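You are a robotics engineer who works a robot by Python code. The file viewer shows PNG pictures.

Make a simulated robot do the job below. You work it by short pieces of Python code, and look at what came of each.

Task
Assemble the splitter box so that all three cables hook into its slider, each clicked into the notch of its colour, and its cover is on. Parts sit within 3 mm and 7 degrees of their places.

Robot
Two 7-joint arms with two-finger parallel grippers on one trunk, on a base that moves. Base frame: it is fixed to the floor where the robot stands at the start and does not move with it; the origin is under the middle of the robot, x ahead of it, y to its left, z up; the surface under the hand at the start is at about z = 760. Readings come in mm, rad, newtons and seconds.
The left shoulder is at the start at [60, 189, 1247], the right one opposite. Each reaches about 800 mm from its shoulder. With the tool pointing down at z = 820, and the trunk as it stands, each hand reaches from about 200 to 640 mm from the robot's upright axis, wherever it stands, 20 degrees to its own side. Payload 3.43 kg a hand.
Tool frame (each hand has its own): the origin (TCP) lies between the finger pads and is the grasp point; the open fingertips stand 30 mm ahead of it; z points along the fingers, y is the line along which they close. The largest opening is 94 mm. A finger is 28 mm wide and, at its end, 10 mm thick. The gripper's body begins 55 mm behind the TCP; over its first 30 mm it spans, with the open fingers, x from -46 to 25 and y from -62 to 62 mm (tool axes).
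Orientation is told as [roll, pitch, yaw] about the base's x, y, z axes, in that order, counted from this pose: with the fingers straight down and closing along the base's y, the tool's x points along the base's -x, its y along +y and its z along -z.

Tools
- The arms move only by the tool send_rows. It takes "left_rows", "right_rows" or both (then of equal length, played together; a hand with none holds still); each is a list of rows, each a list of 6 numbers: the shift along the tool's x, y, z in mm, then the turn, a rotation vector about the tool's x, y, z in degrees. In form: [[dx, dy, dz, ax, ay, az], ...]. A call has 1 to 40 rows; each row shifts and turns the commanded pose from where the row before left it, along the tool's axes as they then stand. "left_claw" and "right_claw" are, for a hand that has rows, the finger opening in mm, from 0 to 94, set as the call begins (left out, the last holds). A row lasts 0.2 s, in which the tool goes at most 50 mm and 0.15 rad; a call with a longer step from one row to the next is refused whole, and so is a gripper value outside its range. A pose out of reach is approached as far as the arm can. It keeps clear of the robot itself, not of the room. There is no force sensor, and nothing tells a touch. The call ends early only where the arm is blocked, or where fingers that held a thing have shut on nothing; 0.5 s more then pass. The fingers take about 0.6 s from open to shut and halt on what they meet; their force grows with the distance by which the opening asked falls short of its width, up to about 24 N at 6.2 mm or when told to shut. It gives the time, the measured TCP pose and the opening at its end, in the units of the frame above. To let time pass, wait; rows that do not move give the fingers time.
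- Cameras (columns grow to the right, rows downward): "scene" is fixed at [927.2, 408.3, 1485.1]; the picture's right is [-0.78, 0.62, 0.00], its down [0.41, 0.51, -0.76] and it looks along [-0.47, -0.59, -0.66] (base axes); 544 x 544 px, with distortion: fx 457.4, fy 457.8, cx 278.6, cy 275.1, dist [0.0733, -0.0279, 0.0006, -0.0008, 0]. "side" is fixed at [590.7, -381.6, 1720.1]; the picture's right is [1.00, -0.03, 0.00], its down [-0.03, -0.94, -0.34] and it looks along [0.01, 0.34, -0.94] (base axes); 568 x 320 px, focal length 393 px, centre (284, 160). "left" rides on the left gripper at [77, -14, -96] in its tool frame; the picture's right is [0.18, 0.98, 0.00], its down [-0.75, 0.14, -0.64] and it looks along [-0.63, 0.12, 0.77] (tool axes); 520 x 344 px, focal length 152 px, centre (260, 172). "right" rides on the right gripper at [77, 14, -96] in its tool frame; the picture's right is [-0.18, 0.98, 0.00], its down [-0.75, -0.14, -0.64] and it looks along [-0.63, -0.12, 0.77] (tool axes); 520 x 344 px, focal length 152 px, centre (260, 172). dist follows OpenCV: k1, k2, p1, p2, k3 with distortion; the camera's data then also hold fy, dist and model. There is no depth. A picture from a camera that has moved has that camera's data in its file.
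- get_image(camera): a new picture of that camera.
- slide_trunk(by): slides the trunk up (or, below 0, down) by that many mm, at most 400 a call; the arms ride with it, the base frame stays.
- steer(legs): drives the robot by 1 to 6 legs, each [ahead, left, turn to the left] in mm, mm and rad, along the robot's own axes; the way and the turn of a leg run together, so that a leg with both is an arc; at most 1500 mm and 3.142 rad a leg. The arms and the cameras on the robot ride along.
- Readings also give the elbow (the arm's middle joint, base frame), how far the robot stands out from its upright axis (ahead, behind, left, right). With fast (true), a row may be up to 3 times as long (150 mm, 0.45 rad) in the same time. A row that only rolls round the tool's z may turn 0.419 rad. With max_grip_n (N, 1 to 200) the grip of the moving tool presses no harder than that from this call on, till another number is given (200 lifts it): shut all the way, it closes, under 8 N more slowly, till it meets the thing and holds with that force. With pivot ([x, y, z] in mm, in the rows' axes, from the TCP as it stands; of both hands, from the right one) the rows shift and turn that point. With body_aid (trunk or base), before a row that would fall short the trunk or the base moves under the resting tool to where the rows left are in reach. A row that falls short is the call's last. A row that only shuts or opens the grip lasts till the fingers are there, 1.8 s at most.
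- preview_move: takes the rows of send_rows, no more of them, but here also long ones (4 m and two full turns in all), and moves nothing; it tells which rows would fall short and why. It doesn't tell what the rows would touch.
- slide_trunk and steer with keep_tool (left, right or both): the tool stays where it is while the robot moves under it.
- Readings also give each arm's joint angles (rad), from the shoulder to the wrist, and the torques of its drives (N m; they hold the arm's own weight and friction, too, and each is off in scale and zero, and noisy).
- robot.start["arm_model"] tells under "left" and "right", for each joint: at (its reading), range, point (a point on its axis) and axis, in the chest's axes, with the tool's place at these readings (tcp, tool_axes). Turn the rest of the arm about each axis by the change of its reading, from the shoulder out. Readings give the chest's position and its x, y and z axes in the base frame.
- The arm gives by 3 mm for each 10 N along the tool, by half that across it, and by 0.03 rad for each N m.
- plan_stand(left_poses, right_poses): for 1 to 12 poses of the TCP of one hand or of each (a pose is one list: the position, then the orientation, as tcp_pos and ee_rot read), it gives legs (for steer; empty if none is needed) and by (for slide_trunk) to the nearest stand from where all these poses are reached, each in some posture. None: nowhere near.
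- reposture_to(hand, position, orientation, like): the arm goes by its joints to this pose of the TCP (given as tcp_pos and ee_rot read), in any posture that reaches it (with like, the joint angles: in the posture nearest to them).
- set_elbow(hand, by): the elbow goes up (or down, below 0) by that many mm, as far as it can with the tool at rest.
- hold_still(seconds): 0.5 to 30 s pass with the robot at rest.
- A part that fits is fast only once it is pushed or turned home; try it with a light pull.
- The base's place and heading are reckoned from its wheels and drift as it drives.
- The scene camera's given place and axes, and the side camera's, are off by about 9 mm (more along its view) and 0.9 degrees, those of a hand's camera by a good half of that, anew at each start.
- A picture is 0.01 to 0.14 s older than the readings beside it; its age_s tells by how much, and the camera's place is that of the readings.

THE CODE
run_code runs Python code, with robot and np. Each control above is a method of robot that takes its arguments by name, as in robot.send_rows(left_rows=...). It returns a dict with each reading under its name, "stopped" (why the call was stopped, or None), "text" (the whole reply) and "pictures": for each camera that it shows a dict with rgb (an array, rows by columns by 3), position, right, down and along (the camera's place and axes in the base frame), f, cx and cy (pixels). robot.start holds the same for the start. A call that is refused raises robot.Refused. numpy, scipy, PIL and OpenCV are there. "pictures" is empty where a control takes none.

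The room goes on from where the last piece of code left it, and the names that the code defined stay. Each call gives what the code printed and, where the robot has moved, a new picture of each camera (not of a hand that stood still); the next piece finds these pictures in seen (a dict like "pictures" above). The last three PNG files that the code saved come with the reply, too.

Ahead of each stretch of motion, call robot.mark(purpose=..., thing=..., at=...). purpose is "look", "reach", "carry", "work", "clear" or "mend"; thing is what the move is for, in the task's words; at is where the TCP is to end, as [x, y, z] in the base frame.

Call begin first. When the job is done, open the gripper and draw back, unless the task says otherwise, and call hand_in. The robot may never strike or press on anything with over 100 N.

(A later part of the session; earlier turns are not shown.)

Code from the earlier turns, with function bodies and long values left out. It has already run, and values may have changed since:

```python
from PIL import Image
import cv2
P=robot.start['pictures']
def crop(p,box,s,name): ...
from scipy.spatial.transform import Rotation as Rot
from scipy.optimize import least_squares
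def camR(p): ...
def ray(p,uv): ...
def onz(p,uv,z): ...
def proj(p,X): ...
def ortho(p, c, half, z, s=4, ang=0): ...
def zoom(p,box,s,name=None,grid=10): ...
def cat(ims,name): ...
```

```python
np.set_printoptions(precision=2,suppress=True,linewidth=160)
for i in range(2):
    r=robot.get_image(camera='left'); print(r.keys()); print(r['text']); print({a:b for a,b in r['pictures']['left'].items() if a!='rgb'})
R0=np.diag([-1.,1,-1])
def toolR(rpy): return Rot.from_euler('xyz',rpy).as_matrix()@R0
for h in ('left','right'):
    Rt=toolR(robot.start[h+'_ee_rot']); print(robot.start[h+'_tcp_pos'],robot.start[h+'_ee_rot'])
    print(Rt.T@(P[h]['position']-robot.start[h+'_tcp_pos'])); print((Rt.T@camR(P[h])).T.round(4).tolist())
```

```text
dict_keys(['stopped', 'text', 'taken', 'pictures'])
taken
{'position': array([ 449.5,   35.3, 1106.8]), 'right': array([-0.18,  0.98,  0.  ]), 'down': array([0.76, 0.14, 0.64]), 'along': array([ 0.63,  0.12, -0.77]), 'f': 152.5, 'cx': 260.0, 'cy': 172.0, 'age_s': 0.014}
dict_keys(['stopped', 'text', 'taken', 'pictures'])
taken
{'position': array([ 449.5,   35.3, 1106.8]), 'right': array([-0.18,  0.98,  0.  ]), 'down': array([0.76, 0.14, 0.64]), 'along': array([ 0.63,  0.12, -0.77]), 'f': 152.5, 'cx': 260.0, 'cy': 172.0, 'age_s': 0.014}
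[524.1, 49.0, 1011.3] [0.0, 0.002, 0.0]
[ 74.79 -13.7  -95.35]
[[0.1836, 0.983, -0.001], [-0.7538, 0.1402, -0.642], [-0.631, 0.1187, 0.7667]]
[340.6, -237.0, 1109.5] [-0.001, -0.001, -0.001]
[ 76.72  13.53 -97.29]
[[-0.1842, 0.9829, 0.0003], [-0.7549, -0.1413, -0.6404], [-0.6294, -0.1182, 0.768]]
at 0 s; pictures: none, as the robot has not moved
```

```python
views={'sc0':('scene',P['scene']),'si0':('side',P['side']),'l0':('left',P['left']),'r0':('right',P['right'])}
obs={}
def add(name,**kw):
    obs.setdefault(name,{}).update(kw)
add('B1',sc0=(293.6,328.0),si0=(245.0,175.2),l0=(197.5,71.5))
add('B2',sc0=(309.1,350.8),si0=(250.4,151.3),l0=(231.6,86.5))
add('B3',sc0=(259.3,340.7),si0=(275.4,180.3),l0=(192.2,111.0),r0=(318.9,153.4))
add('B4',sc0=(273.2,364.6),si0=(280.0,156.5),l0=(222.1,122.0))
add('nb',sc0=(226.7,297.3),si0=(269.5,238.2),l0=(116.2,88.6),r0=(275.4,156.2))
add('nw',sc0=(157.0,307.0),si0=(326.9,265.9),l0=(108.7,141.5),r0=(261.8,187.0))
add('nr',sc0=(332.8,414.6),si0=(272.2,105.9),l0=(286.4,126.6),r0=(389.1,141.4))
add('er',sc0=(308.3,313.3),si0=(223.3,182.7),l0=(185.0,29.6),r0=(320.4,113.6))
add('eb',sc0=(78.0,318.7),si0=(390.8,296.7),l0=(104.2,178.4),r0=(252.5,210.0))
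add('ew',sc0=(288.5,265.2),si0=(194.4,243.4),r0=(262.9,100.2))
add('dw',si0=(265.4,153.3),l0=(226.8,106.4))
add('dr',si0=(265.1,179.4),l0=(192.4,99.0))
add('db',sc0=(281.9,331.0),si0=(255.3,177.5))
add('tw1',sc0=(307.0,378.6),si0=(272.2,137.7),l0=(250.2,111.3))
add('c1',sc0=(145.9,347.6),si0=(351.9,227.9),r0=(285.8,194.4))
add('c2',sc0=(152.2,364.9),si0=(354.2,209.4),r0=(296.7,194.7))
add('c3',sc0=(99.2,383.8),si0=(393.2,216.3),r0=(293.5,209.2))
add('c4',sc0=(95.0,365.2),si0=(391.9,235.2),r0=(282.9,209.0))
add('p1',sc0=(114.6,400.6),si0=(388.3,193.5))
add('p2',sc0=(120.6,411.0),si0=(387.0,183.5))
add('p3',sc0=(109.3,410.4),si0=(393.4,188.4))
obs['tw1']={'sc0':(307.0,378.6),'si0':(266.1,136.7),'l0':(250.2,111.3)}
add('tw2',sc0=(300.4,381.3),si0=(272.2,137.7),l0=(247.8,117.1))
add('k1',sc0=(283.5,321.0),si0=(249.7,180.0),l0=(184.0,78.3))
add('k2',sc0=(305.6,353.3),si0=(257.0,144.9),l0=(235.4,99.9))
add('k3',sc0=(284.3,361.2),si0=(275.0,147.9),l0=(229.0,121.0))
add('k4',sc0=(263.7,328.2),si0=(267.8,183.2),l0=(182.4,103.2))
def corr(p,d):
    q=dict(p); R=camR(p); q['position']=p['position']+R@d[:3]
    R2=R@Rot.from_rotvec(d[3:]).as_matrix(); q['right'],q['down'],q['along']=R2.T; return q
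cams=['scene','side','left','right']
D={c:np.zeros(6) for c in cams}
def tri(rays):
    A=np.zeros((3,3));b=np.zeros(3)
    for o,d in rays: M=np.eye(3)-np.outer(d,d);A+=M;b+=M@o
    return np.linalg.solve(A,b)
def V(k): return corr(views[k][1],D[views[k][0]])
known=[]  # (view, X, uv, sigma px)
def BA(extra=None,verbose=True):
    global PT
    names=[n for n in obs if len(obs[n])>=2]
    X0=[tri([ray(V(k),uv) for k,uv in obs[n].items()]) for n in names]
    x0=np.concatenate([np.concatenate([D[c] for c in cams]),np.ravel(X0)])
    def f(x,det=False):
        d={c:x[6*i:6*i+6] for i,c in enumerate(cams)}; X=dict(zip(names,x[24:].reshape(-1,3)))
        r=[];dd={}
        for k,(c,p) in views.items():
            ns=[n for n in names if k in obs[n]]
            q=corr(p,d[c])
            if ns:
                e=proj(q,np.array([X[n] for n in ns]))-np.array([obs[n][k] for n in ns])
                r+=list(e.ravel()/0.35)
                for n,ee in zip(ns,e): dd[n,k]=ee
            for kk,Xk,uv,s in known:
                if kk==k:
                    e=proj(q,Xk)[0]-uv; r+=list(e/s); dd['known',k,tuple(uv)]=e
        for c in cams:
            s=np.array([5,5,8,.01,.01,.01])*(1 if c in('scene','side') else .55); r+=list(d[c]/s)
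        if extra: r+=list(extra(X))
        return (d,X,dd) if det else np.array(r)
    s=least_squares(f,x0,x_scale=np.concatenate([np.tile([1,1,1,.002,.002,.002],4),np.ones(len(x0)-24)]),loss='soft_l1',f_scale=2)
    d,X,dd=f(s.x,True); D.update(d); PT=X
    cov=np.linalg.inv(s.jac.T@s.jac); sd=np.sqrt(np.diag(cov))
    if verbose:
        print('cost',s.cost)
        for i,c in enumerate(cams): print(c,d[c][:3],np.degrees(d[c][3:]),'sd',sd[6*i:6*i+3],np.degrees(sd[6*i+3:6*i+6]))
        for i,n in enumerate(names): print(n,X[n],sd[24+3*i:27+3*i])
        for k,e in dd.items():
            if np.abs(e).max()>0.8 or k[0]=='known': print('res',k,e)
def ex(X):
    r=[(X['B1'][2]-X[k][2])/.3 for k in('B2','B3','B4')]
    r+=[(X['er'][2]-X[k][2])/.5 for k in('eb','ew')]+[(X['er'][2]-2.5-X[k][2])/.7 for k in('tw1','tw2')]
    r+=[(X['c1'][2]-X[k][2])/.3 for k in('c2','c3','c4')]+[(X['k1'][2]-X[k][2])/.3 for k in('k2','k3','k4')]+[(X['p1'][2]-X[k][2])/.3 for k in('p2','p3')]
    r+=[(X['tw1'][2]-760)/4]
    return r
BA(ex)
```

```text
cost 25.020265406935877
scene [1.49 4.1  1.67] [-0.45 -0.13 -0.52] sd [3.54 3.73 5.3 ] [0.2  0.2  0.18]
side [ 0.18 -1.77 -6.21] [ 0.29  0.22 -0.12] sd [4.23 4.05 5.26] [0.24 0.26 0.22]
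left [ 1.6  -1.19 -5.06] [-0.04 -0.15 -0.16] sd [2.24 2.17 3.17] [0.24 0.21 0.2 ]
right [-1.82  0.96 12.21] [ 0.11 -0.4   0.39] sd [2.44 2.25 3.71] [0.2  0.25 0.23]
B1 [504.85 -73.21 769.76] [2.83 2.36 3.13]
B2 [518.36  -8.42 769.75] [2.82 2.37 3.14]
B3 [581.45 -89.52 769.78] [2.9  2.38 3.14]
B4 [594.99 -25.1  769.74] [2.9  2.4  3.14]
nb [ 564.4  -234.63  769.99] [2.99 2.64 3.24]
nw [ 699.   -303.89  768.12] [3.33 2.96 3.27]
nr [577.84 122.88 769.6 ] [2.89 2.67 3.2 ]
er [449.37 -90.41 765.03] [2.86 2.33 3.16]
eb [ 842.89 -376.56  764.98] [3.93 3.46 3.19]
ew [ 382.96 -241.63  765.17] [3.08 2.61 3.2 ]
dw [557.56 -15.64 771.21] [2.89 2.41 3.68]
dr [555.95 -86.46 770.9 ] [2.89 2.39 3.5 ]
db [530.47 -80.8  771.8 ] [2.9  2.42 3.34]
tw1 [560.87  34.94 762.51] [2.86 2.45 3.13]
c1 [ 766.78 -215.57  766.62] [3.47 2.81 3.17]
c2 [ 776.31 -169.65  766.58] [3.46 2.73 3.17]
c3 [ 871.08 -189.72  766.68] [3.85 2.93 3.17]
c4 [ 861.49 -235.97  766.63] [3.85 3.02 3.17]
p1 [ 863.96 -133.19  773.79] [3.77 2.85 3.13]
p2 [ 864.06 -107.1   773.79] [3.75 2.82 3.14]
p3 [ 878.64 -120.29  773.78] [3.82 2.86 3.14]
tw2 [575.19  31.73 762.52] [2.88 2.46 3.18]
k1 [517.5  -91.97 786.17] [2.82 2.35 3.07]
k2 [537.08   2.31 786.2 ] [2.81 2.37 3.08]
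k3 [582.22  -7.64 786.29] [2.86 2.39 3.08]
k4 [ 562.65 -100.81  786.11] [2.86 2.38 3.08]
at 0 s; pictures: none, as the robot has not moved
```

```python
cat([zoom(P['left'],(160,118,220,205),11),zoom(P['left'],(295,138,355,220),11)],'a.png')
cat([zoom(P['right'],(165,135,225,230),10),zoom(P['right'],(312,112,392,212),10)],'b.png')
for uv in [(160,302),(216,97),(418,318),(437,2),(232,319)]: print(onz(V('si0'),uv,762))
for uv in [(190,200),(150,260),(150,155)]: print(onz(V('si0'),uv,100))
d=np.radians
r=robot.plan_stand(right_poses=[[870,-120,795,0,0,d(-90)],[548,-58,805,0,0,d(-12)],[645,-340,795,0,0,d(-147)],[563,15,805,0,0,d(78)],[575,-278,795,0,0,d(-76)],[525,-110,805,0,0,d(-102)],[819,-203,800,0,0,d(-12)]],left_poses=[[537,115,795,0,0,d(-170)],[550,-115,805,0,0,d(-102)]])
print(r['text'])
Image.fromarray(P['scene']['rgb']).resize((1360,1360),Image.BICUBIC).save('c.png')
```

```text
[ 309.27 -372.43  762.  ]
[422.65 158.73 762.  ]
[ 899.86 -424.36  762.  ]
[1089.65  469.59  762.  ]
[ 475.73 -413.79  762.  ]
[211.43  38.56 100.  ]
[  63.44 -205.16  100.  ]
[ 24.39 247.99 100.  ]
legs: [[300.0, -75.0, 0.0], [0.0, 0.0, 0.262]]
by: -100.0
at 0 s; pictures: scene, side, a.png, b.png, c.png
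```

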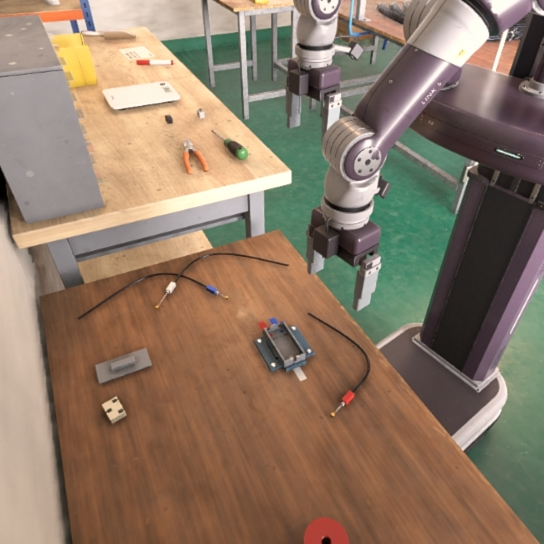

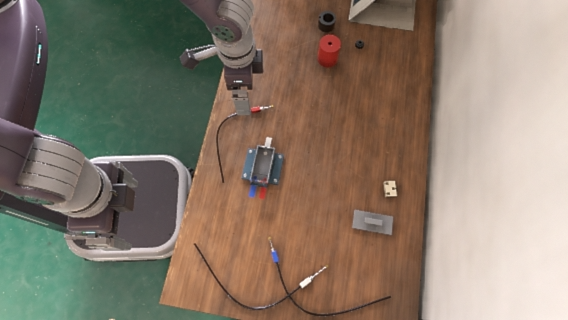

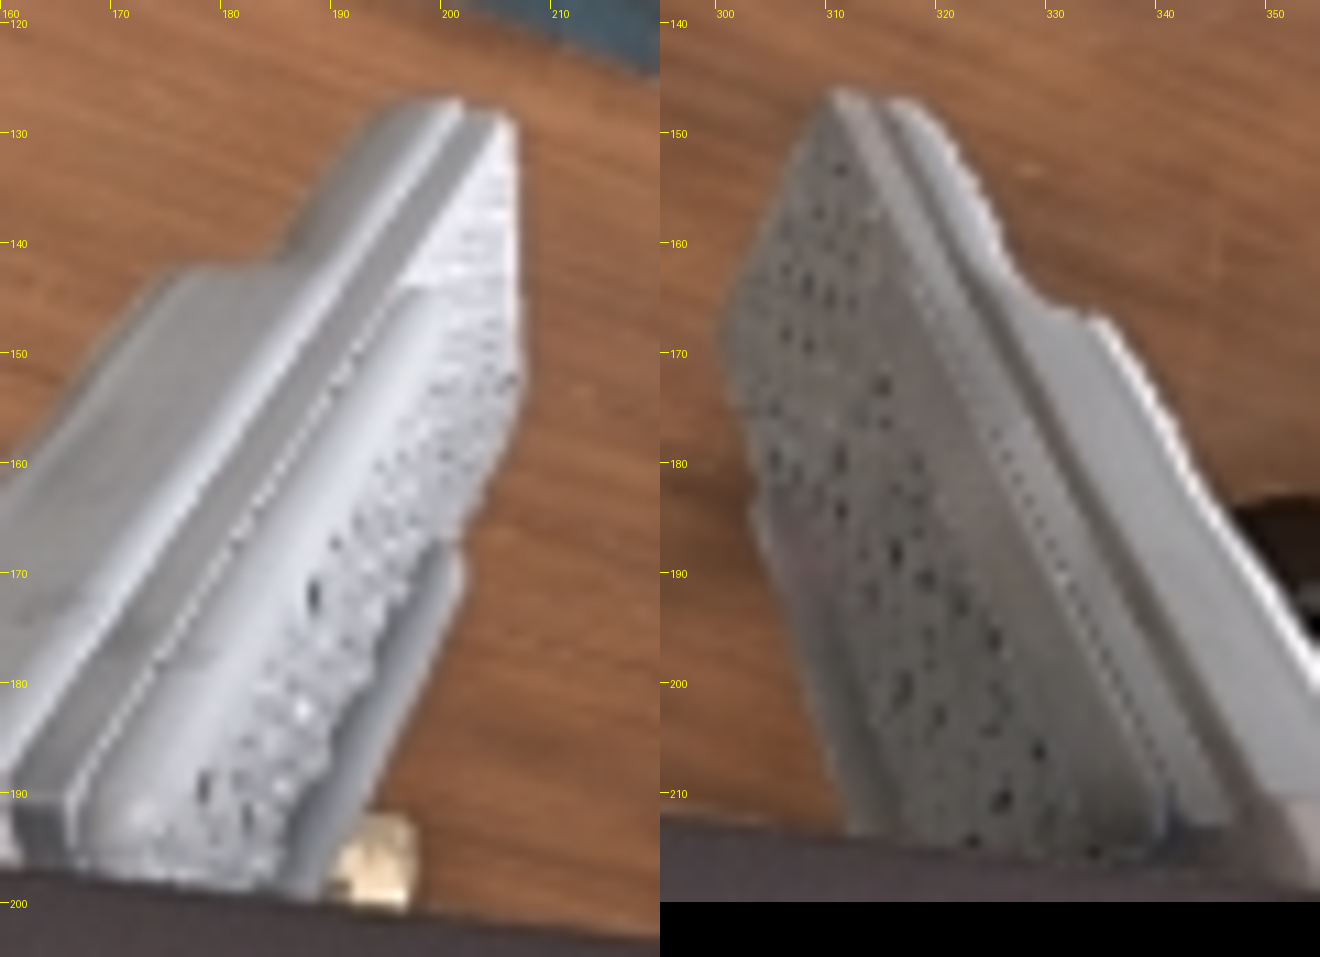

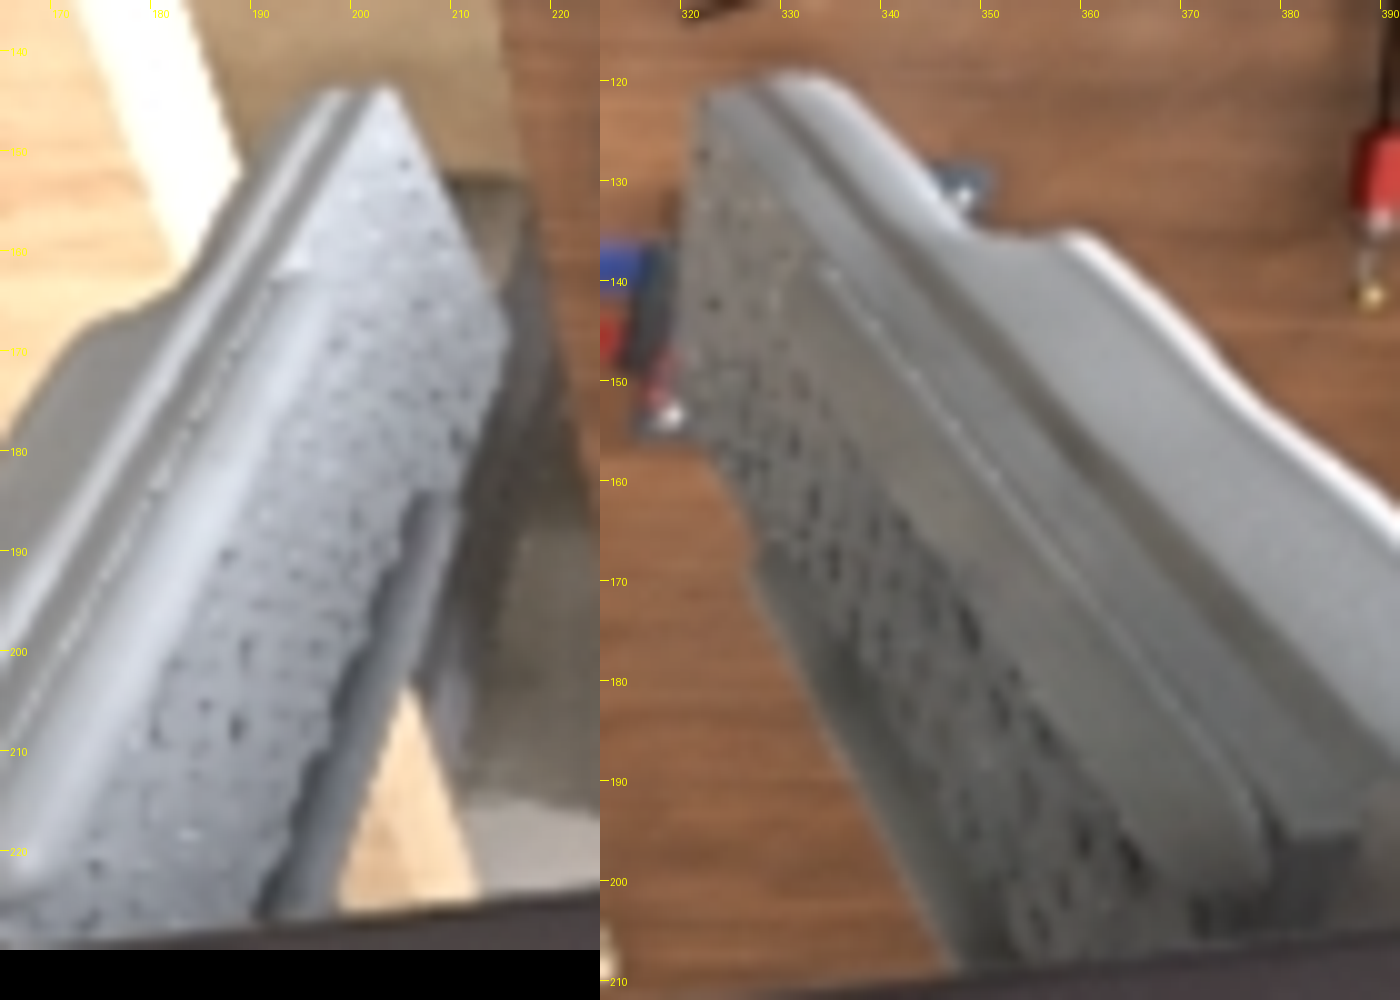

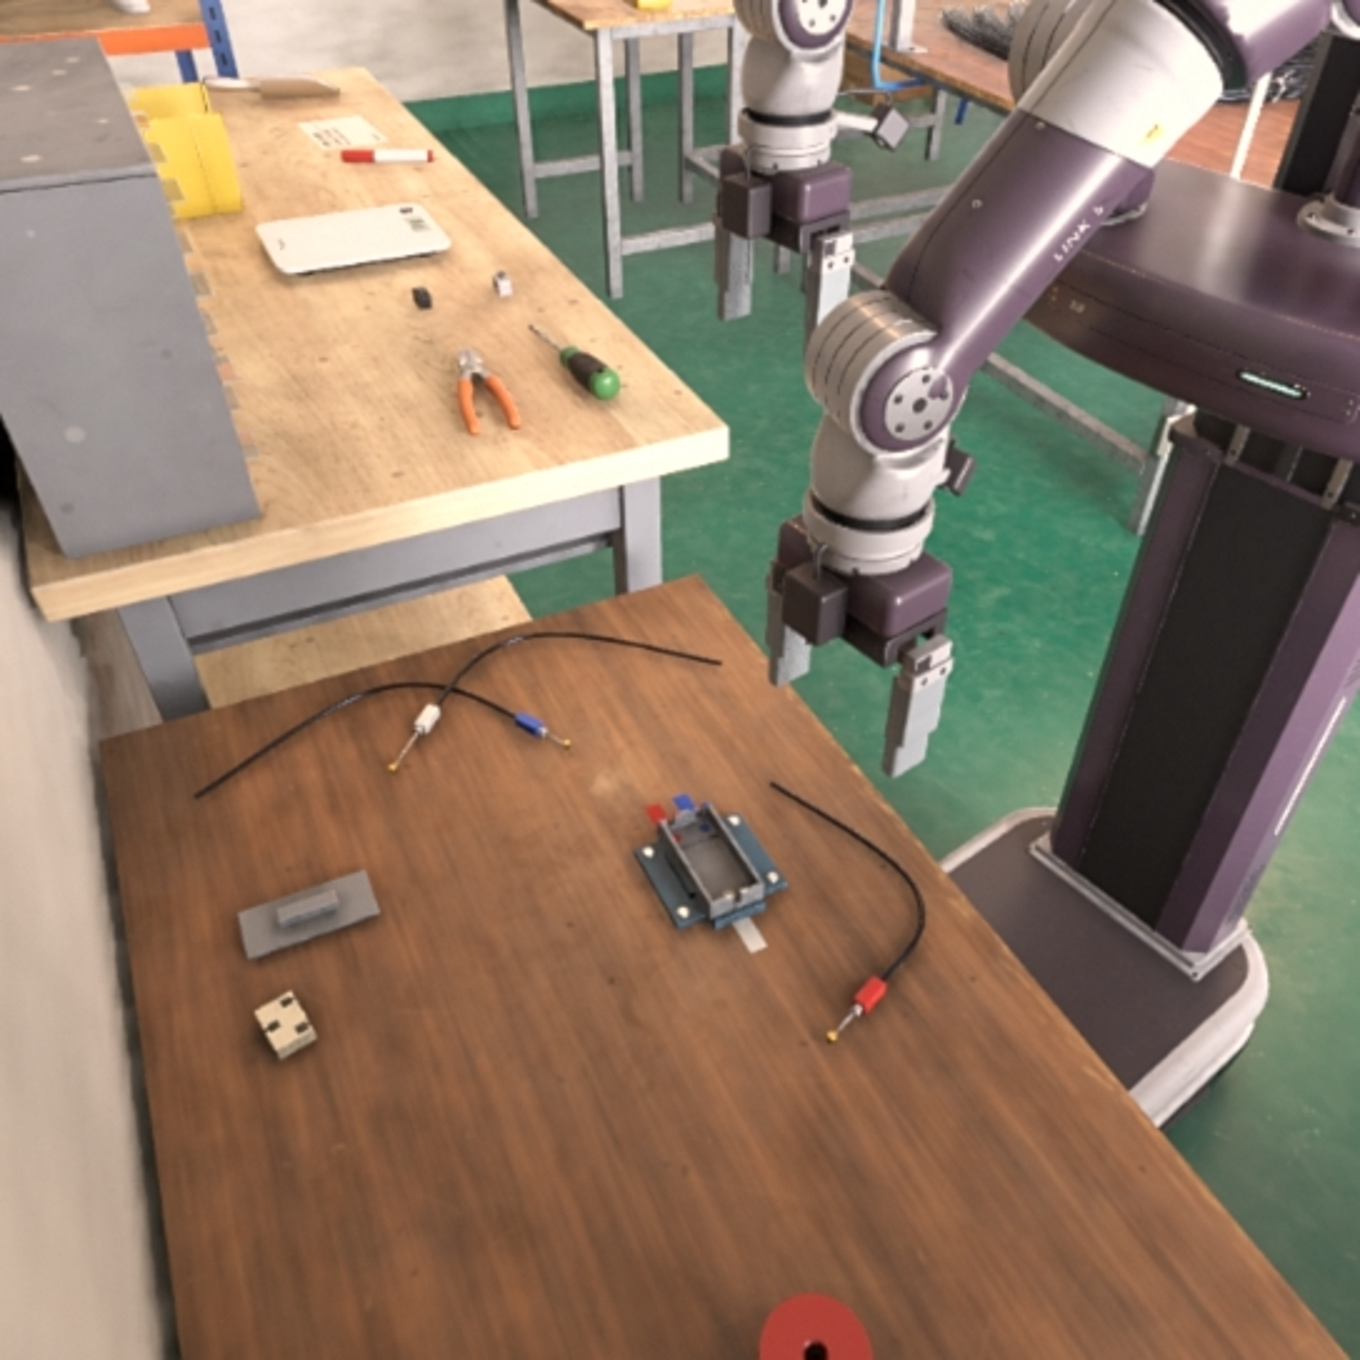

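```python
for uv in [(30,2),(45,25),(48,55),(42,90),(30,125)]: print(onz(V('si0'),uv,1140))
RP=[[870,-120,793,-90],[870,-120,850,-90],[548,-58,803,-12],[548,-58,850,-12],[645,-340,793,-147],[563,15,805,78],[575,-278,793,-76],[525,-110,805,-102],[525,-110,850,-102],[819,-203,800,-12],[550,-50,815,-102]]
LP=[[537,115,793,-170],[550,-115,805,-102]]
def rel(ps,s):
    x,y,th,dz=s; c,sn=np.cos(d(th)),np.sin(d(th))
    return [[float(2+c*(p[0]-x)+sn*(p[1]-y)),float(-sn*(p[0]-x)+c*(p[1]-y)),float(p[2]-dz),0,0,float((d(p[3]-th)+np.pi)%(2*np.pi)-np.pi)] for p in ps]
for s in [(275,0,0,-100),(275,60,0,-100),(275,100,0,-100),(290,100,0,-50),(310,150,-12,-100),(300,100,-8,-80),(285,50,0,-50),(300,50,0,0)]:
    r=robot.plan_stand(right_poses=rel(RP,s),left_poses=rel(LP,s)); print(s,r['text'].replace('\n',' '))
# fingertip corners in the tool frame
NOM={'left':(np.array([77,-14,-96.]),None),'right':(np.array([77,14,-96.]),None)}
for h,uvs in {'left':[(206.8,128.5),(207.9,154.0),(310.6,145.8),(299.8,169.5)],'right':[(204.2,143.0),(216.5,168.2),(322.0,121.3),(319.4,151.0)]}.items():
    Rt=toolR(robot.start[h+'_ee_rot']); Rc=Rt.T@camR(P[h]); q=dict(P[h]); q['position']=NOM[h][0]; q['right'],q['down'],q['along']=Rc.T
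    print(h); 
    for uv in uvs: print(onz(q,uv,30))
```

```text
[ 138.41  155.35 1140.  ]
[ 175.29  102.55 1140.  ]
[ 191.86   38.15 1140.  ]
[ 193.92  -31.75 1140.  ]
[ 186.06  -96.71 1140.  ]
(275, 0, 0, -100) legs: [[0.0, 0.0, 0.262]] by: 0.0
(275, 60, 0, -100) legs: [[0.0, -75.0, 0.0], [0.0, 0.0, 0.262]] by: 0.0
(275, 100, 0, -100) legs: [[0.0, -150.0, 0.0], [0.0, 0.0, 0.262]] by: -100.0
(290, 100, 0, -50) legs: [[0.0, -150.0, 0.0], [0.0, 0.0, 0.262]] by: 0.0
(310, 150, -12, -100) legs: [[0.0, -150.0, 0.0], [0.0, 0.0, 0.262]] by: -100.0
(300, 100, -8, -80) legs: [[0.0, -75.0, 0.0], [0.0, 0.0, 0.262]] by: 0.0
(285, 50, 0, -50) legs: [[0.0, -75.0, 0.0], [0.0, 0.0, 0.262]] by: 0.0
(300, 50, 0, 0) legs: [[0.0, -75.0, 0.0], [0.0, 0.0, 0.262]] by: 0.0
left
[ 13.34 -49.04  30.  ]
[-13.41 -48.94  30.  ]
[13.68 46.48 30.  ]
[-15.55  46.48  30.  ]
right
[ 17.73 -49.86  30.  ]
[-12.7  -49.49  30.  ]
[18.78 56.18 30.  ]
[-10.88  55.81  30.  ]
at 0 s; pictures: scene, side
```

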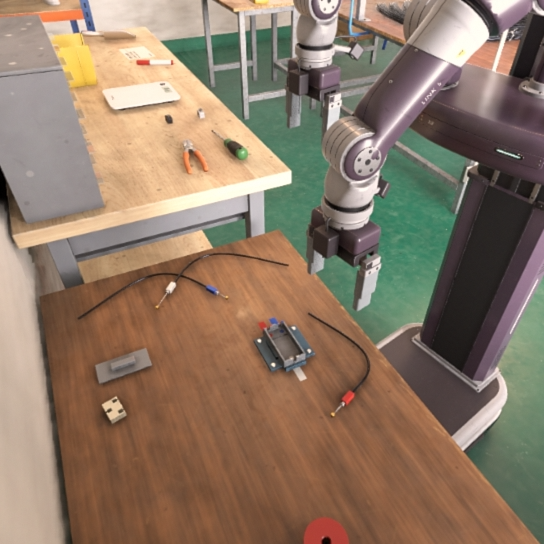

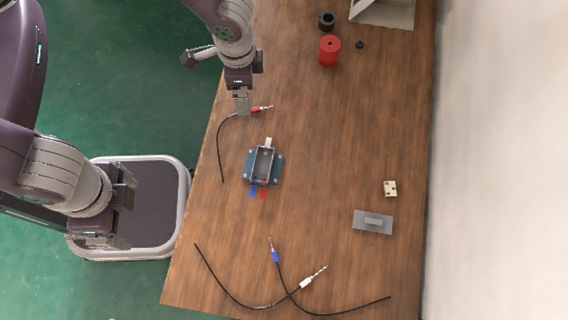

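```python
def ok(h,p):
    r=robot.plan_stand(**{h+'_poses':[p]}); return r.get('legs')==[] and r.get('by')==0
import time
for s in [(275,0,0,-100),(275,60,0,-100),(300,0,0,-100),(300,50,0,0),(290,-20,10,-100)]:
    t=time.time()
    print(s,[int(ok('right',p)) for p in rel(RP,s)],[int(ok('left',p)) for p in rel(LP,s)],time.time()-t)
```

```text
(275, 0, 0, -100) [0, 0, 1, 1, 1, 1, 1, 1, 1, 0, 1] [1, 1] 3.356128454208374
(275, 60, 0, -100) [0, 0, 1, 1, 1, 1, 1, 1, 1, 0, 1] [1, 1] 3.5316123962402344
(300, 0, 0, -100) [0, 0, 1, 0, 1, 1, 1, 1, 1, 0, 1] [1, 1] 3.4676132202148438
(300, 50, 0, 0) [0, 0, 1, 1, 1, 1, 1, 1, 1, 0, 1] [1, 1] 3.6046342849731445
(290, -20, 10, -100) [0, 0, 1, 0, 1, 1, 1, 1, 1, 1, 1] [1, 1] 3.1982645988464355
at 0 s; pictures: scene, side
```

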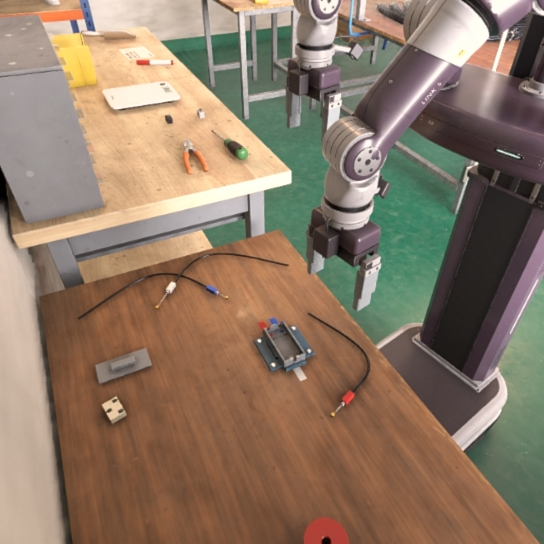

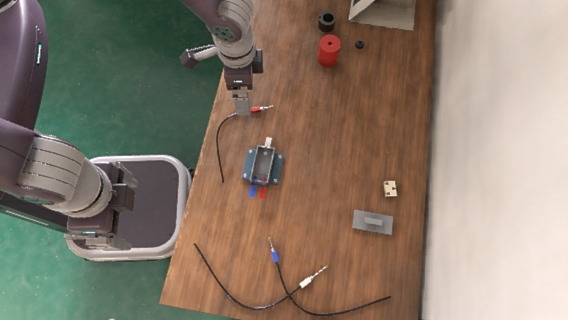

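```python
def yawR(psi): return toolR([0,0,d(psi)])
def row(p0,Ra,p1,Rb):
    return [float(v) for v in list(Ra.T@(np.array(p1,float)-p0))+list(np.degrees(Rot.from_matrix(Ra.T@Rb).as_rotvec()))]
p0=np.array(robot.start['right_tcp_pos']); Ra=yawR(0)
for z in (793,893,943):
  for x in (540,560,580,600,620):
    r=robot.preview_move(right_rows=[row(p0,Ra,[x,-189,z],yawR(-90))]); print(x-60,z,r['text'].replace('\n',' | '))
print(r.keys())
```

```text
480 793 every row is in reach
500 793 every row is in reach
520 793 every row is in reach
540 793 every row is in reach
560 793 right hand would fall short: row 1 (row 1: joint 6 at its end (1 is at the shoulder); short by 19.0 mm and 0.07 rad; the last pose is in reach with the trunk moved by -100.0 mm; with body_aid the robot looks for a place from which the rows are in reach)
480 893 every row is in reach
500 893 every row is in reach
520 893 every row is in reach
540 893 every row is in reach
560 893 every row is in reach
480 943 every row is in reach
500 943 every row is in reach
520 943 every row is in reach
540 943 every row is in reach
560 943 every row is in reach
dict_keys(['stopped', 'text', 'every row is in reach', 'pictures'])
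at 0 s; pictures: scene, side
```

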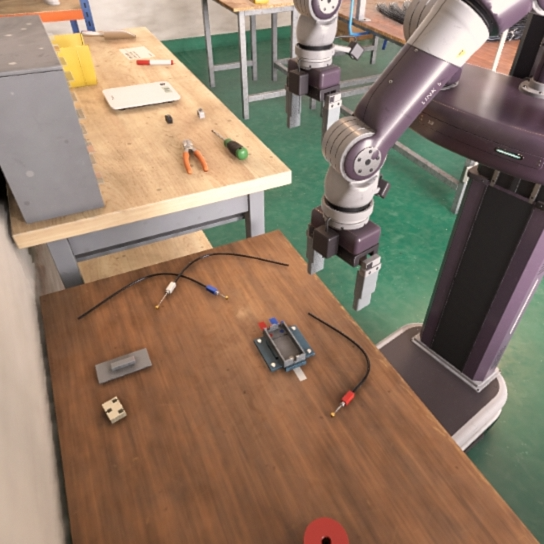

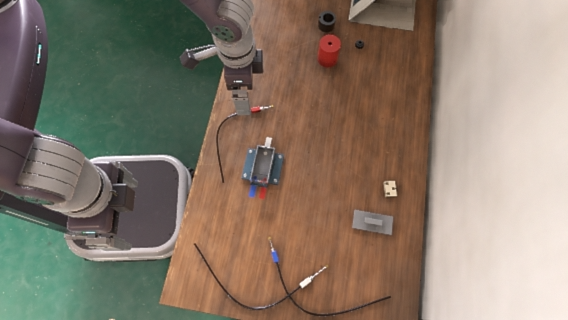

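```python
for uv in [(412,338),(478,390)]:
    print([onz(V('sc0'),uv,z) for z in (150,200,250)])
for uv in [(245,69),(240,77),(250,77)]: print('leg',onz(V('r0'),uv,0))
print('red cyl',onz(V('si0'),(329,58),762),onz(V('si0'),(359,45),762),onz(V('si0'),(326,24),762))
S=(300,50,0,0)
seq=rel([[870,-120,860,-90],[870,-120,793,-90],[870,-120,850,-90],[548,-58,850,-12],[548,-58,803,-12],[548,-58,860,-12],[600,-200,860,-80],[645,-340,860,-147],[645,-340,793,-147],[645,-340,900,-147],[575,-278,793,-76],[525,-110,860,-102],[525,-110,805,-102]],S)
rows=[];p=p0;Ra=yawR(0)
for q in seq:
    Rb=toolR(q[3:]); rows.append(row(p,Ra,q[:3],Rb)); p=np.array(q[:3]);Ra=Rb
print(robot.preview_move(right_rows=rows)['text'])
zoom(P['right'],(150,0,520,110),4,'a.png',20)
```

```text
[array([-187.51, -182.96,  150.  ]), array([-145.64, -160.67,  200.  ]), array([-103.78, -138.38,  250.  ])]
[array([-182.1 ,  101.51,  150.  ]), array([-140.43,  113.12,  200.  ]), array([-98.77, 124.72, 250.  ])]
leg [ 370.62 -348.78    0.  ]
leg [ 407.53 -393.31    0.  ]
leg [ 420.62 -327.26    0.  ]
red cyl [744.63 277.12 762.  ] [835.5  319.38 762.  ] [743.88 396.56 762.  ]
every row is in reach
at 0 s; pictures: scene, side, a.png
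```

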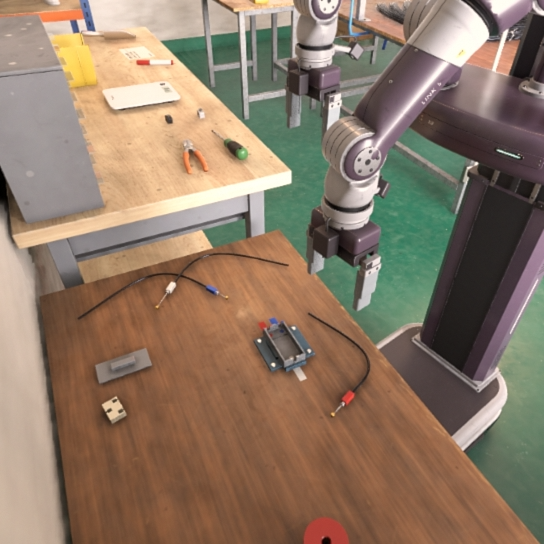

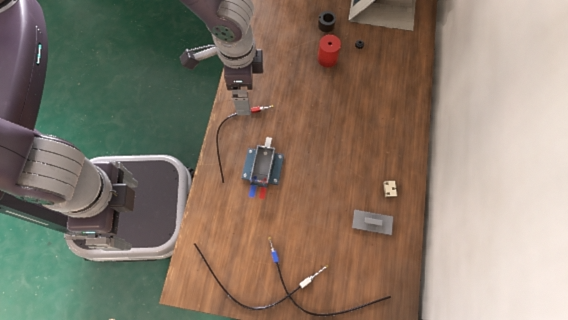

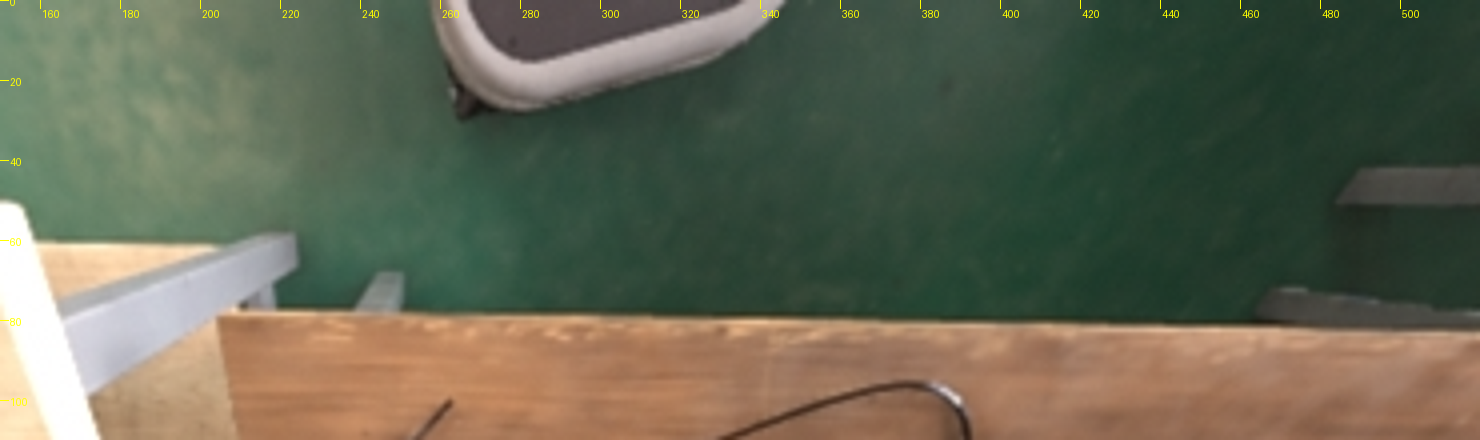

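```python
LOG=[]
def show(r,hands=('left','right')):
    print('stopped',r['stopped'],'clock',r.get('clock'))
    for h in hands:
        print(h,r[h+'_tcp_pos'],np.degrees(r[h+'_ee_rot']),'gap',r[h+'_finger_gap'],'q',r[h+'_joint angles'],'tau',r[h+'_joint torques'])
    print('base',r['robot x, y, heading'],'chest',r['chest position'])
robot.mark(purpose='reach',thing='slider',at=[870,-120,793])
r=robot.steer(legs=[[298,50,0]]); LOG.append(r); show(r); print(r['text']); print(r['pictures'].keys())
```

```text
stopped None clock 2.8
left [823.6, 95.7, 1011.0] [ 0.11  0.17 -0.29] gap 93.9 q [-0.293, 0.864, 0.206, 1.339, 0.0, 0.733, 0.293] tau [1.1, -17.17, -11.56, -6.44, -0.31, 0.18, -0.4]
right [638.0, -188.6, 1109.1] [ 0.    0.11 -0.23] gap 93.9 q [0.169, 0.12, 0.311, 2.19, 0.002, 0.52, -0.171] tau [0.1, -7.58, -6.02, -3.25, 0.04, -0.12, -0.02]
base [296.0, 48.3, -0.006] chest [301.7, 49.0, 1245.1]
clock: 2.8
left_tcp_pos: [823.6, 95.7, 1011.0]
left_ee_rot: [0.002, 0.003, -0.005]
left_finger_gap: 93.9
left_joint angles: [-0.293, 0.864, 0.206, 1.339, 0.0, 0.733, 0.293]
left_joint torques: [1.1, -17.17, -11.56, -6.44, -0.31, 0.18, -0.4]
left_elbow: [623.1, 156.0, 1395.1]
right_tcp_pos: [638.0, -188.6, 1109.1]
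right_ee_rot: [0.0, 0.002, -0.004]
right_finger_gap: 93.9
right_joint angles: [0.169, 0.12, 0.311, 2.19, 0.002, 0.52, -0.171]
right_joint torques: [0.1, -7.58, -6.02, -3.25, 0.04, -0.12, -0.02]
right_elbow: [473.3, -160.0, 1531.8]
trunk travel left (down, up): [-819.0, 171.0]
robot x, y, heading: [296.0, 48.3, -0.006]
stands out: [575.0, 240.0, 270.0, 299.0]
chest position: [301.7, 49.0, 1245.1]
chest axes: [[1.0, -0.0037, -0.0018], [0.0037, 1.0, 0.0005], [0.0018, -0.0005, 1.0]]
dict_keys([])
at 3 s; pictures: scene, right, left, side
```

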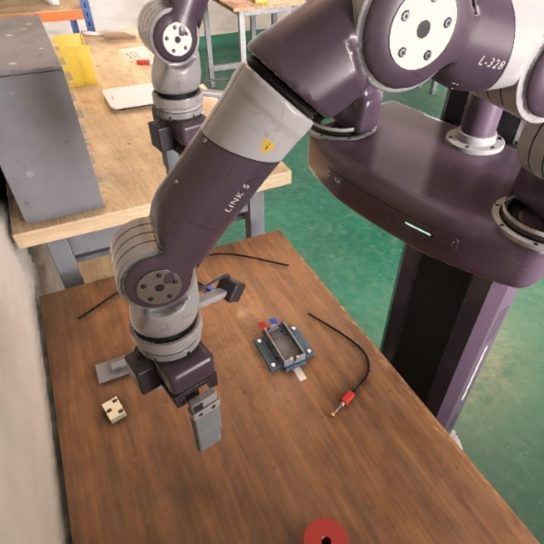

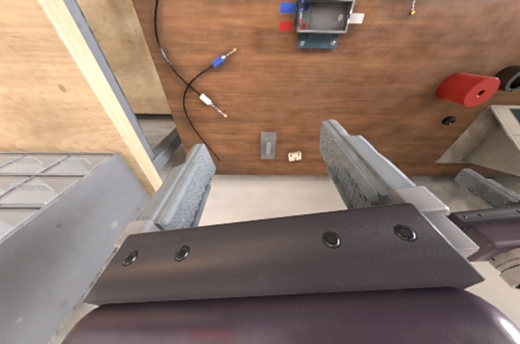

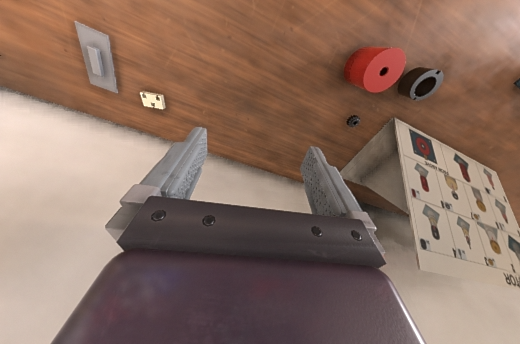

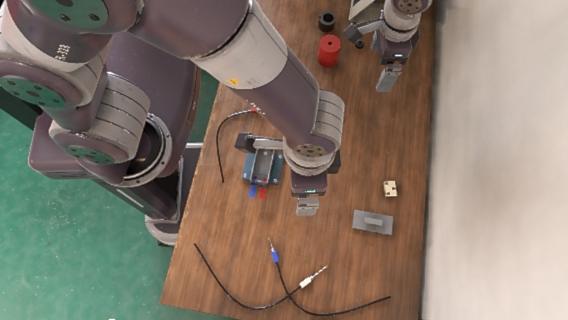

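```python
S1=dict(seen)
for h in ('left','right'):
    Rt=toolR(r[h+'_ee_rot']); print({a:b for a,b in seen[h].items() if a!='rgb'})
    print(Rt.T@(seen[h]['position']-r[h+'_tcp_pos'])); print((Rt.T@camR(seen[h])).T.round(4).tolist())
    print('moved',seen[h]['position']-P[h]['position'],np.degrees(Rot.from_matrix(camR(seen[h])@camR(P[h]).T).as_rotvec()))
zoom(seen['right'],(270,0,430,55),10,'a.png')
zoom(seen['right'],(180,40,310,170),10,'b.png')
zoom(seen['left'],(65,12,175,118),10,'c.png')
```

```text
{'position': array([ 748.5,   81.4, 1106.8]), 'right': array([-0.18,  0.98,  0.  ]), 'down': array([0.76, 0.14, 0.64]), 'along': array([ 0.63,  0.12, -0.77]), 'f': 152.5, 'cx': 260.0, 'cy': 172.0, 'age_s': 0.034}
[ 75.31 -14.48 -95.6 ]
[[0.1858, 0.9826, 0.002], [-0.7525, 0.1436, -0.6428], [-0.6319, 0.1179, 0.766]]
moved [299.   46.1   0. ] [-0.04 -0.03 -0.16]
{'position': array([ 561.4, -176. , 1206.2]), 'right': array([0.19, 0.98, 0.  ]), 'down': array([ 0.75, -0.15,  0.64]), 'along': array([ 0.63, -0.12, -0.77]), 'f': 152.5, 'cx': 260.0, 'cy': 172.0, 'age_s': 0.035}
[ 76.84  12.29 -96.95]
[[-0.1848, 0.9828, -0.0008], [-0.7531, -0.1421, -0.6424], [-0.6315, -0.1181, 0.7664]]
moved [297.6  47.3  -0.5] [ 0.09  0.02 -0.21]
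at 3 s; pictures: a.png, b.png, c.png
```

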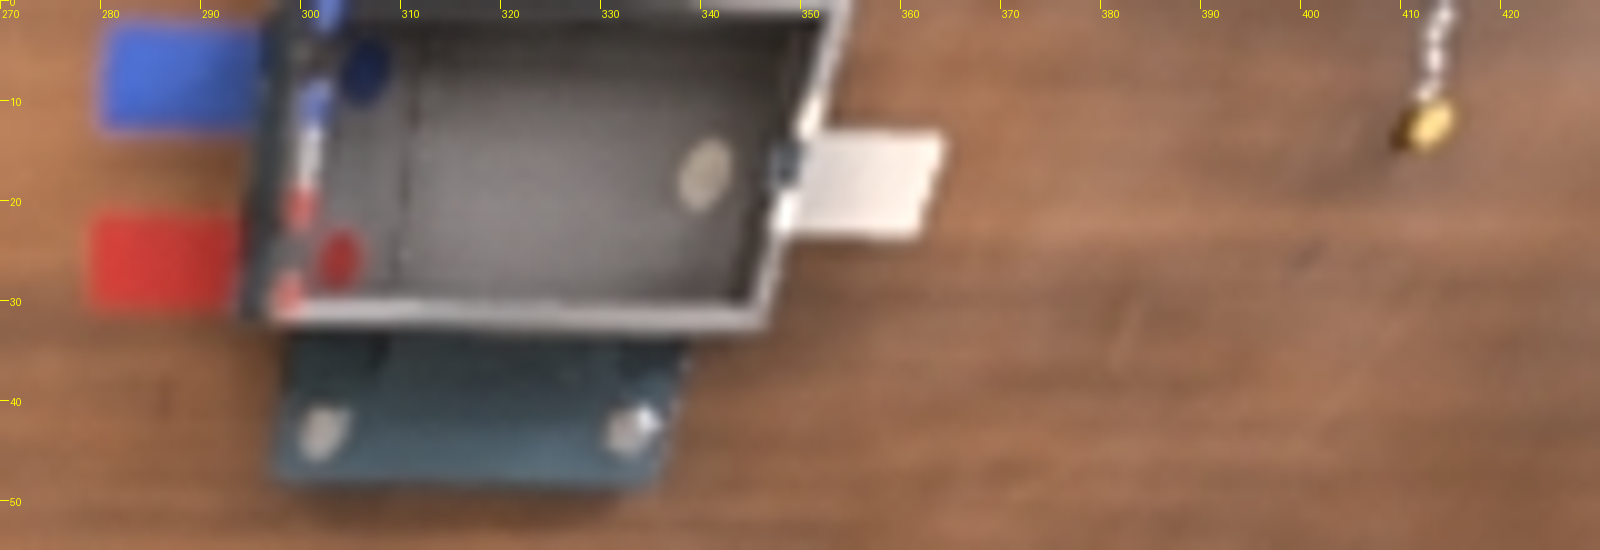

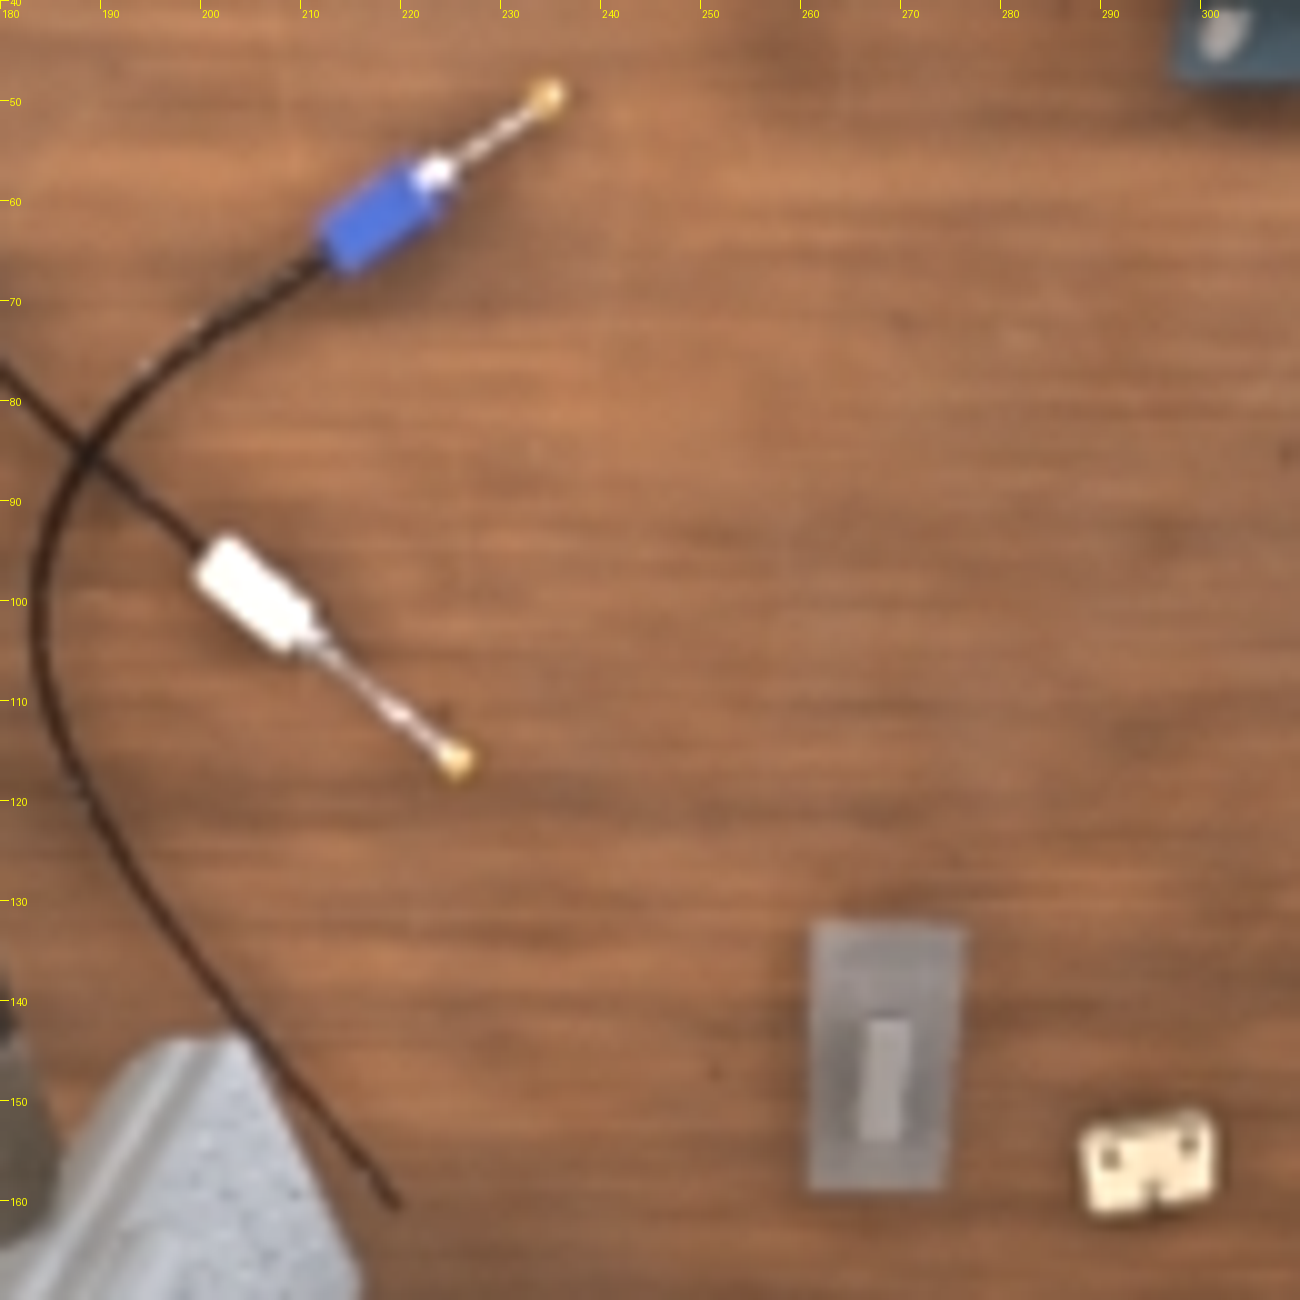

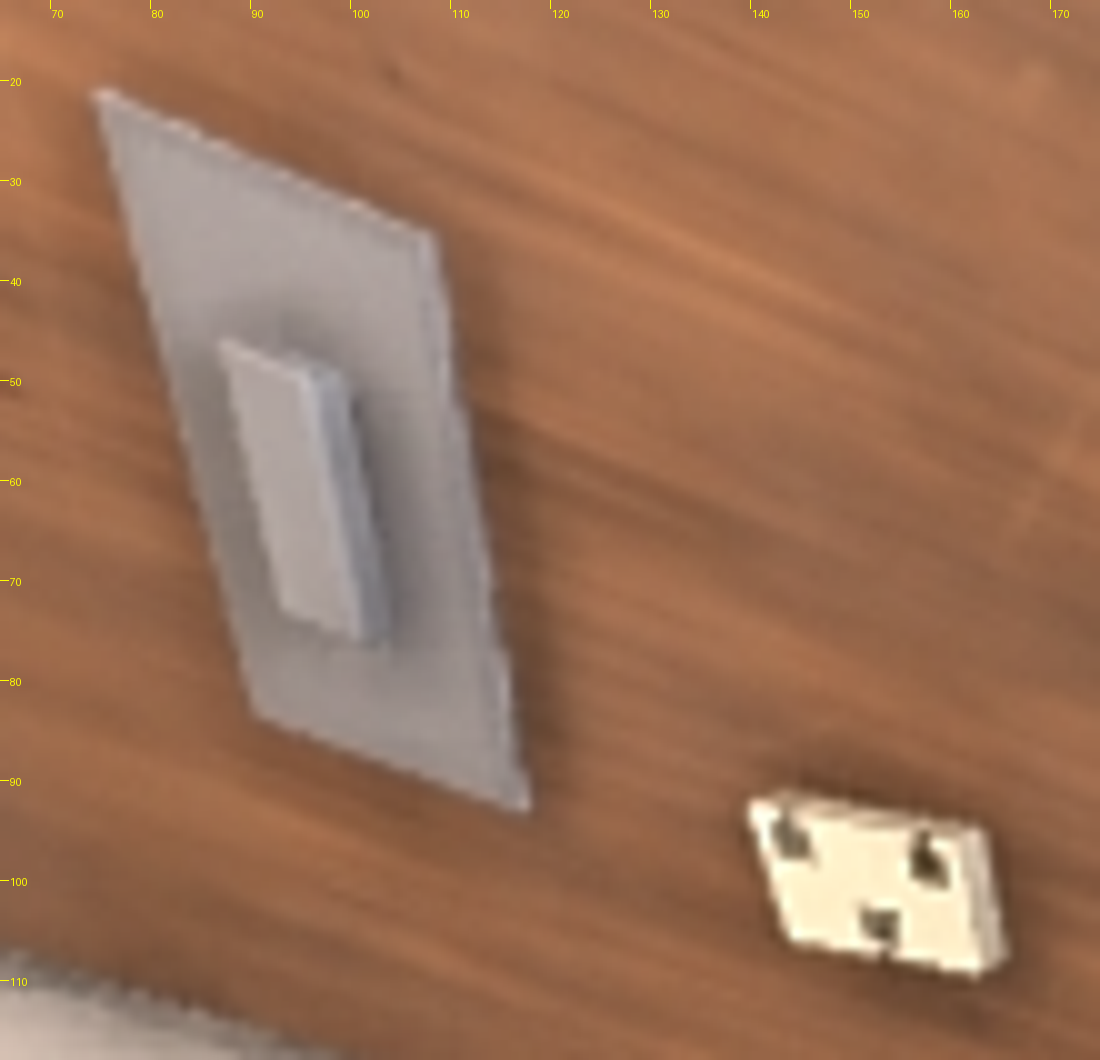

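```python
CMD={'left':[np.array([824.5,95.5,1011.0]),toolR([0,0.002,-0.004])],'right':[np.array([638.2,-189.5,1109.7]),toolR([0,0.001,-0.004])]}
PSI={'left':-0.2,'right':-0.2}
from scipy.interpolate import PchipInterpolator
def plan(h,wps,v=40,w=8.0,n=None,tilt=None,ease=True):
    # wps: list of (x,y,z,psi); tilt: rotvec (deg, tool axes) at the end
    p0,Ra=CMD[h]; t0=Rot.from_matrix(yawR(PSI[h]).T@Ra).as_rotvec()
    t1=t0 if tilt is None else np.radians(tilt)
    W=np.array([list(p0)+[PSI[h]]]+[list(x) for x in wps],float)
    seg=np.maximum(np.maximum(np.linalg.norm(np.diff(W[:,:3],axis=0),axis=1)/v,np.abs(np.diff(W[:,3]))/w),1e-3)
    T=np.concatenate([[0],np.cumsum(seg)]); f=PchipInterpolator(T,W)
    ts=np.linspace(0,T[-1],2000); Q=f(ts)
    L=np.concatenate([[0],np.cumsum(np.maximum(np.linalg.norm(np.diff(Q[:,:3],axis=0),axis=1)/v,np.abs(np.diff(Q[:,3]))/w)+1e-9)])
    if n is None: n=max(1,int(np.ceil(L[-1]+(1 if ease and L[-1]>2 else 0))))
    wt=np.ones(n)
    if ease and n>3: wt[0]=wt[-1]=.5
    fr=np.cumsum(wt)/wt.sum(); Q=f(np.interp(fr*L[-1],L,ts)); Q[-1]=W[-1]
    rows=[];poses=[];p=p0
    for q,a in zip(Q,fr):
        Rb=yawR(q[3])@Rot.from_rotvec(t0+(t1-t0)*a).as_matrix(); rows.append(row(p,Ra,q[:3],Rb)); p=q[:3].copy(); Ra=Rb; poses.append((p,Ra,q[3]))
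    return rows,poses
def go(left=None,right=None,lc=None,rc=None,lt=None,rt=None,preview=False,grip=None,**kw):
    H={h:(w,t) for h,w,t in(('left',left,lt),('right',right,rt)) if w is not None}
    n=kw.pop('n',None) or max(len(plan(h,w,tilt=t,**kw)[0]) for h,(w,t) in H.items())
    PL={h:plan(h,w,n=n,tilt=t,**kw) for h,(w,t) in H.items()}
    a={h+'_rows':PL[h][0] for h in H}
    pv=robot.preview_move(**a)['text']
    if preview or 'every row' not in pv: print(n,pv); return None
    if lc is not None: a['left_claw']=lc
    if rc is not None: a['right_claw']=rc
    if grip is not None: a['max_grip_n']=grip
    r=robot.send_rows(**a)
    for h in H: CMD[h]=[PL[h][1][-1][0],PL[h][1][-1][1]]; PSI[h]=PL[h][1][-1][2]
    r['cmd']={h:(CMD[h][0].copy(),CMD[h][1].copy()) for h in CMD}
    r['pic']={h:robot.get_image(camera=h)['pictures'][h] for h in H}
    LOG.append(r); show(r,list(H))
    if r['stopped']: print(r['text'])
    for h in H:
        t,Rt=toolpose(h,r['pic'][h]); print(' cmd',CMD[h][0],PSI[h],'from cam',t,np.degrees(Rot.from_matrix(Rt@R0).as_euler('xyz')),'log',len(LOG)-1)
    return r
def orth(R): u,_,vt=np.linalg.svd(R); return u@vt
MR={'left':orth(np.array([[0.1847,0.9828,0.0005],[-0.7532,0.1419,-0.6424],[-0.6315,0.1183,0.7663]]).T),'right':orth(np.array([[-0.1845,0.9828,-0.0002],[-0.754,-0.1417,-0.6414],[-0.6305,-0.1181,0.7672]]).T)}
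MT={'left':np.array([77,-14,-96.]),'right':np.array([77,14,-96.])}
def toolpose(h,p):
    Rt=camR(p)@MR[h].T; return p['position']-Rt@MT[h],Rt
robot.mark(purpose='reach',thing='slider',at=[869,-120,845])
r=go(left=[(700,260,1005,-45),(560,370,985,-90)],right=[(820,-135,930,-70),(869,-120,845,-89)],rc=46,lc=36,lt=[0,0,0],rt=[0,0,0])
```

```text
stopped None clock 6.8
left [559.2, 371.5, 985.9] [  0.    -0.06 -90.13] gap 35.5 q [0.602, 0.267, 0.675, 2.15, 0.035, 0.051, -2.206] tau [0.49, -9.86, -7.51, -3.98, -0.43, 0.29, -0.43]
right [868.4, -120.4, 846.7] [ -0.11   0.4  -88.81] gap 46.1 q [-0.04, 1.503, -0.129, 1.136, 0.009, 0.632, 1.578] tau [-0.36, -16.29, -8.78, -4.24, 0.02, 0.0, -0.04]
base [295.9, 48.3, -0.006] chest [301.7, 50.0, 1243.3]
 cmd [560. 370. 985.] -90.0 from cam [559.17 371.97 986.64] [ -0.09  -0.12 -90.13] log 1
 cmd [ 869. -120.  845.] -89.0 from cam [ 869.24 -120.91  847.14] [ -0.22   0.23 -88.72] log 1
at 7 s; pictures: scene, right, left, side
```

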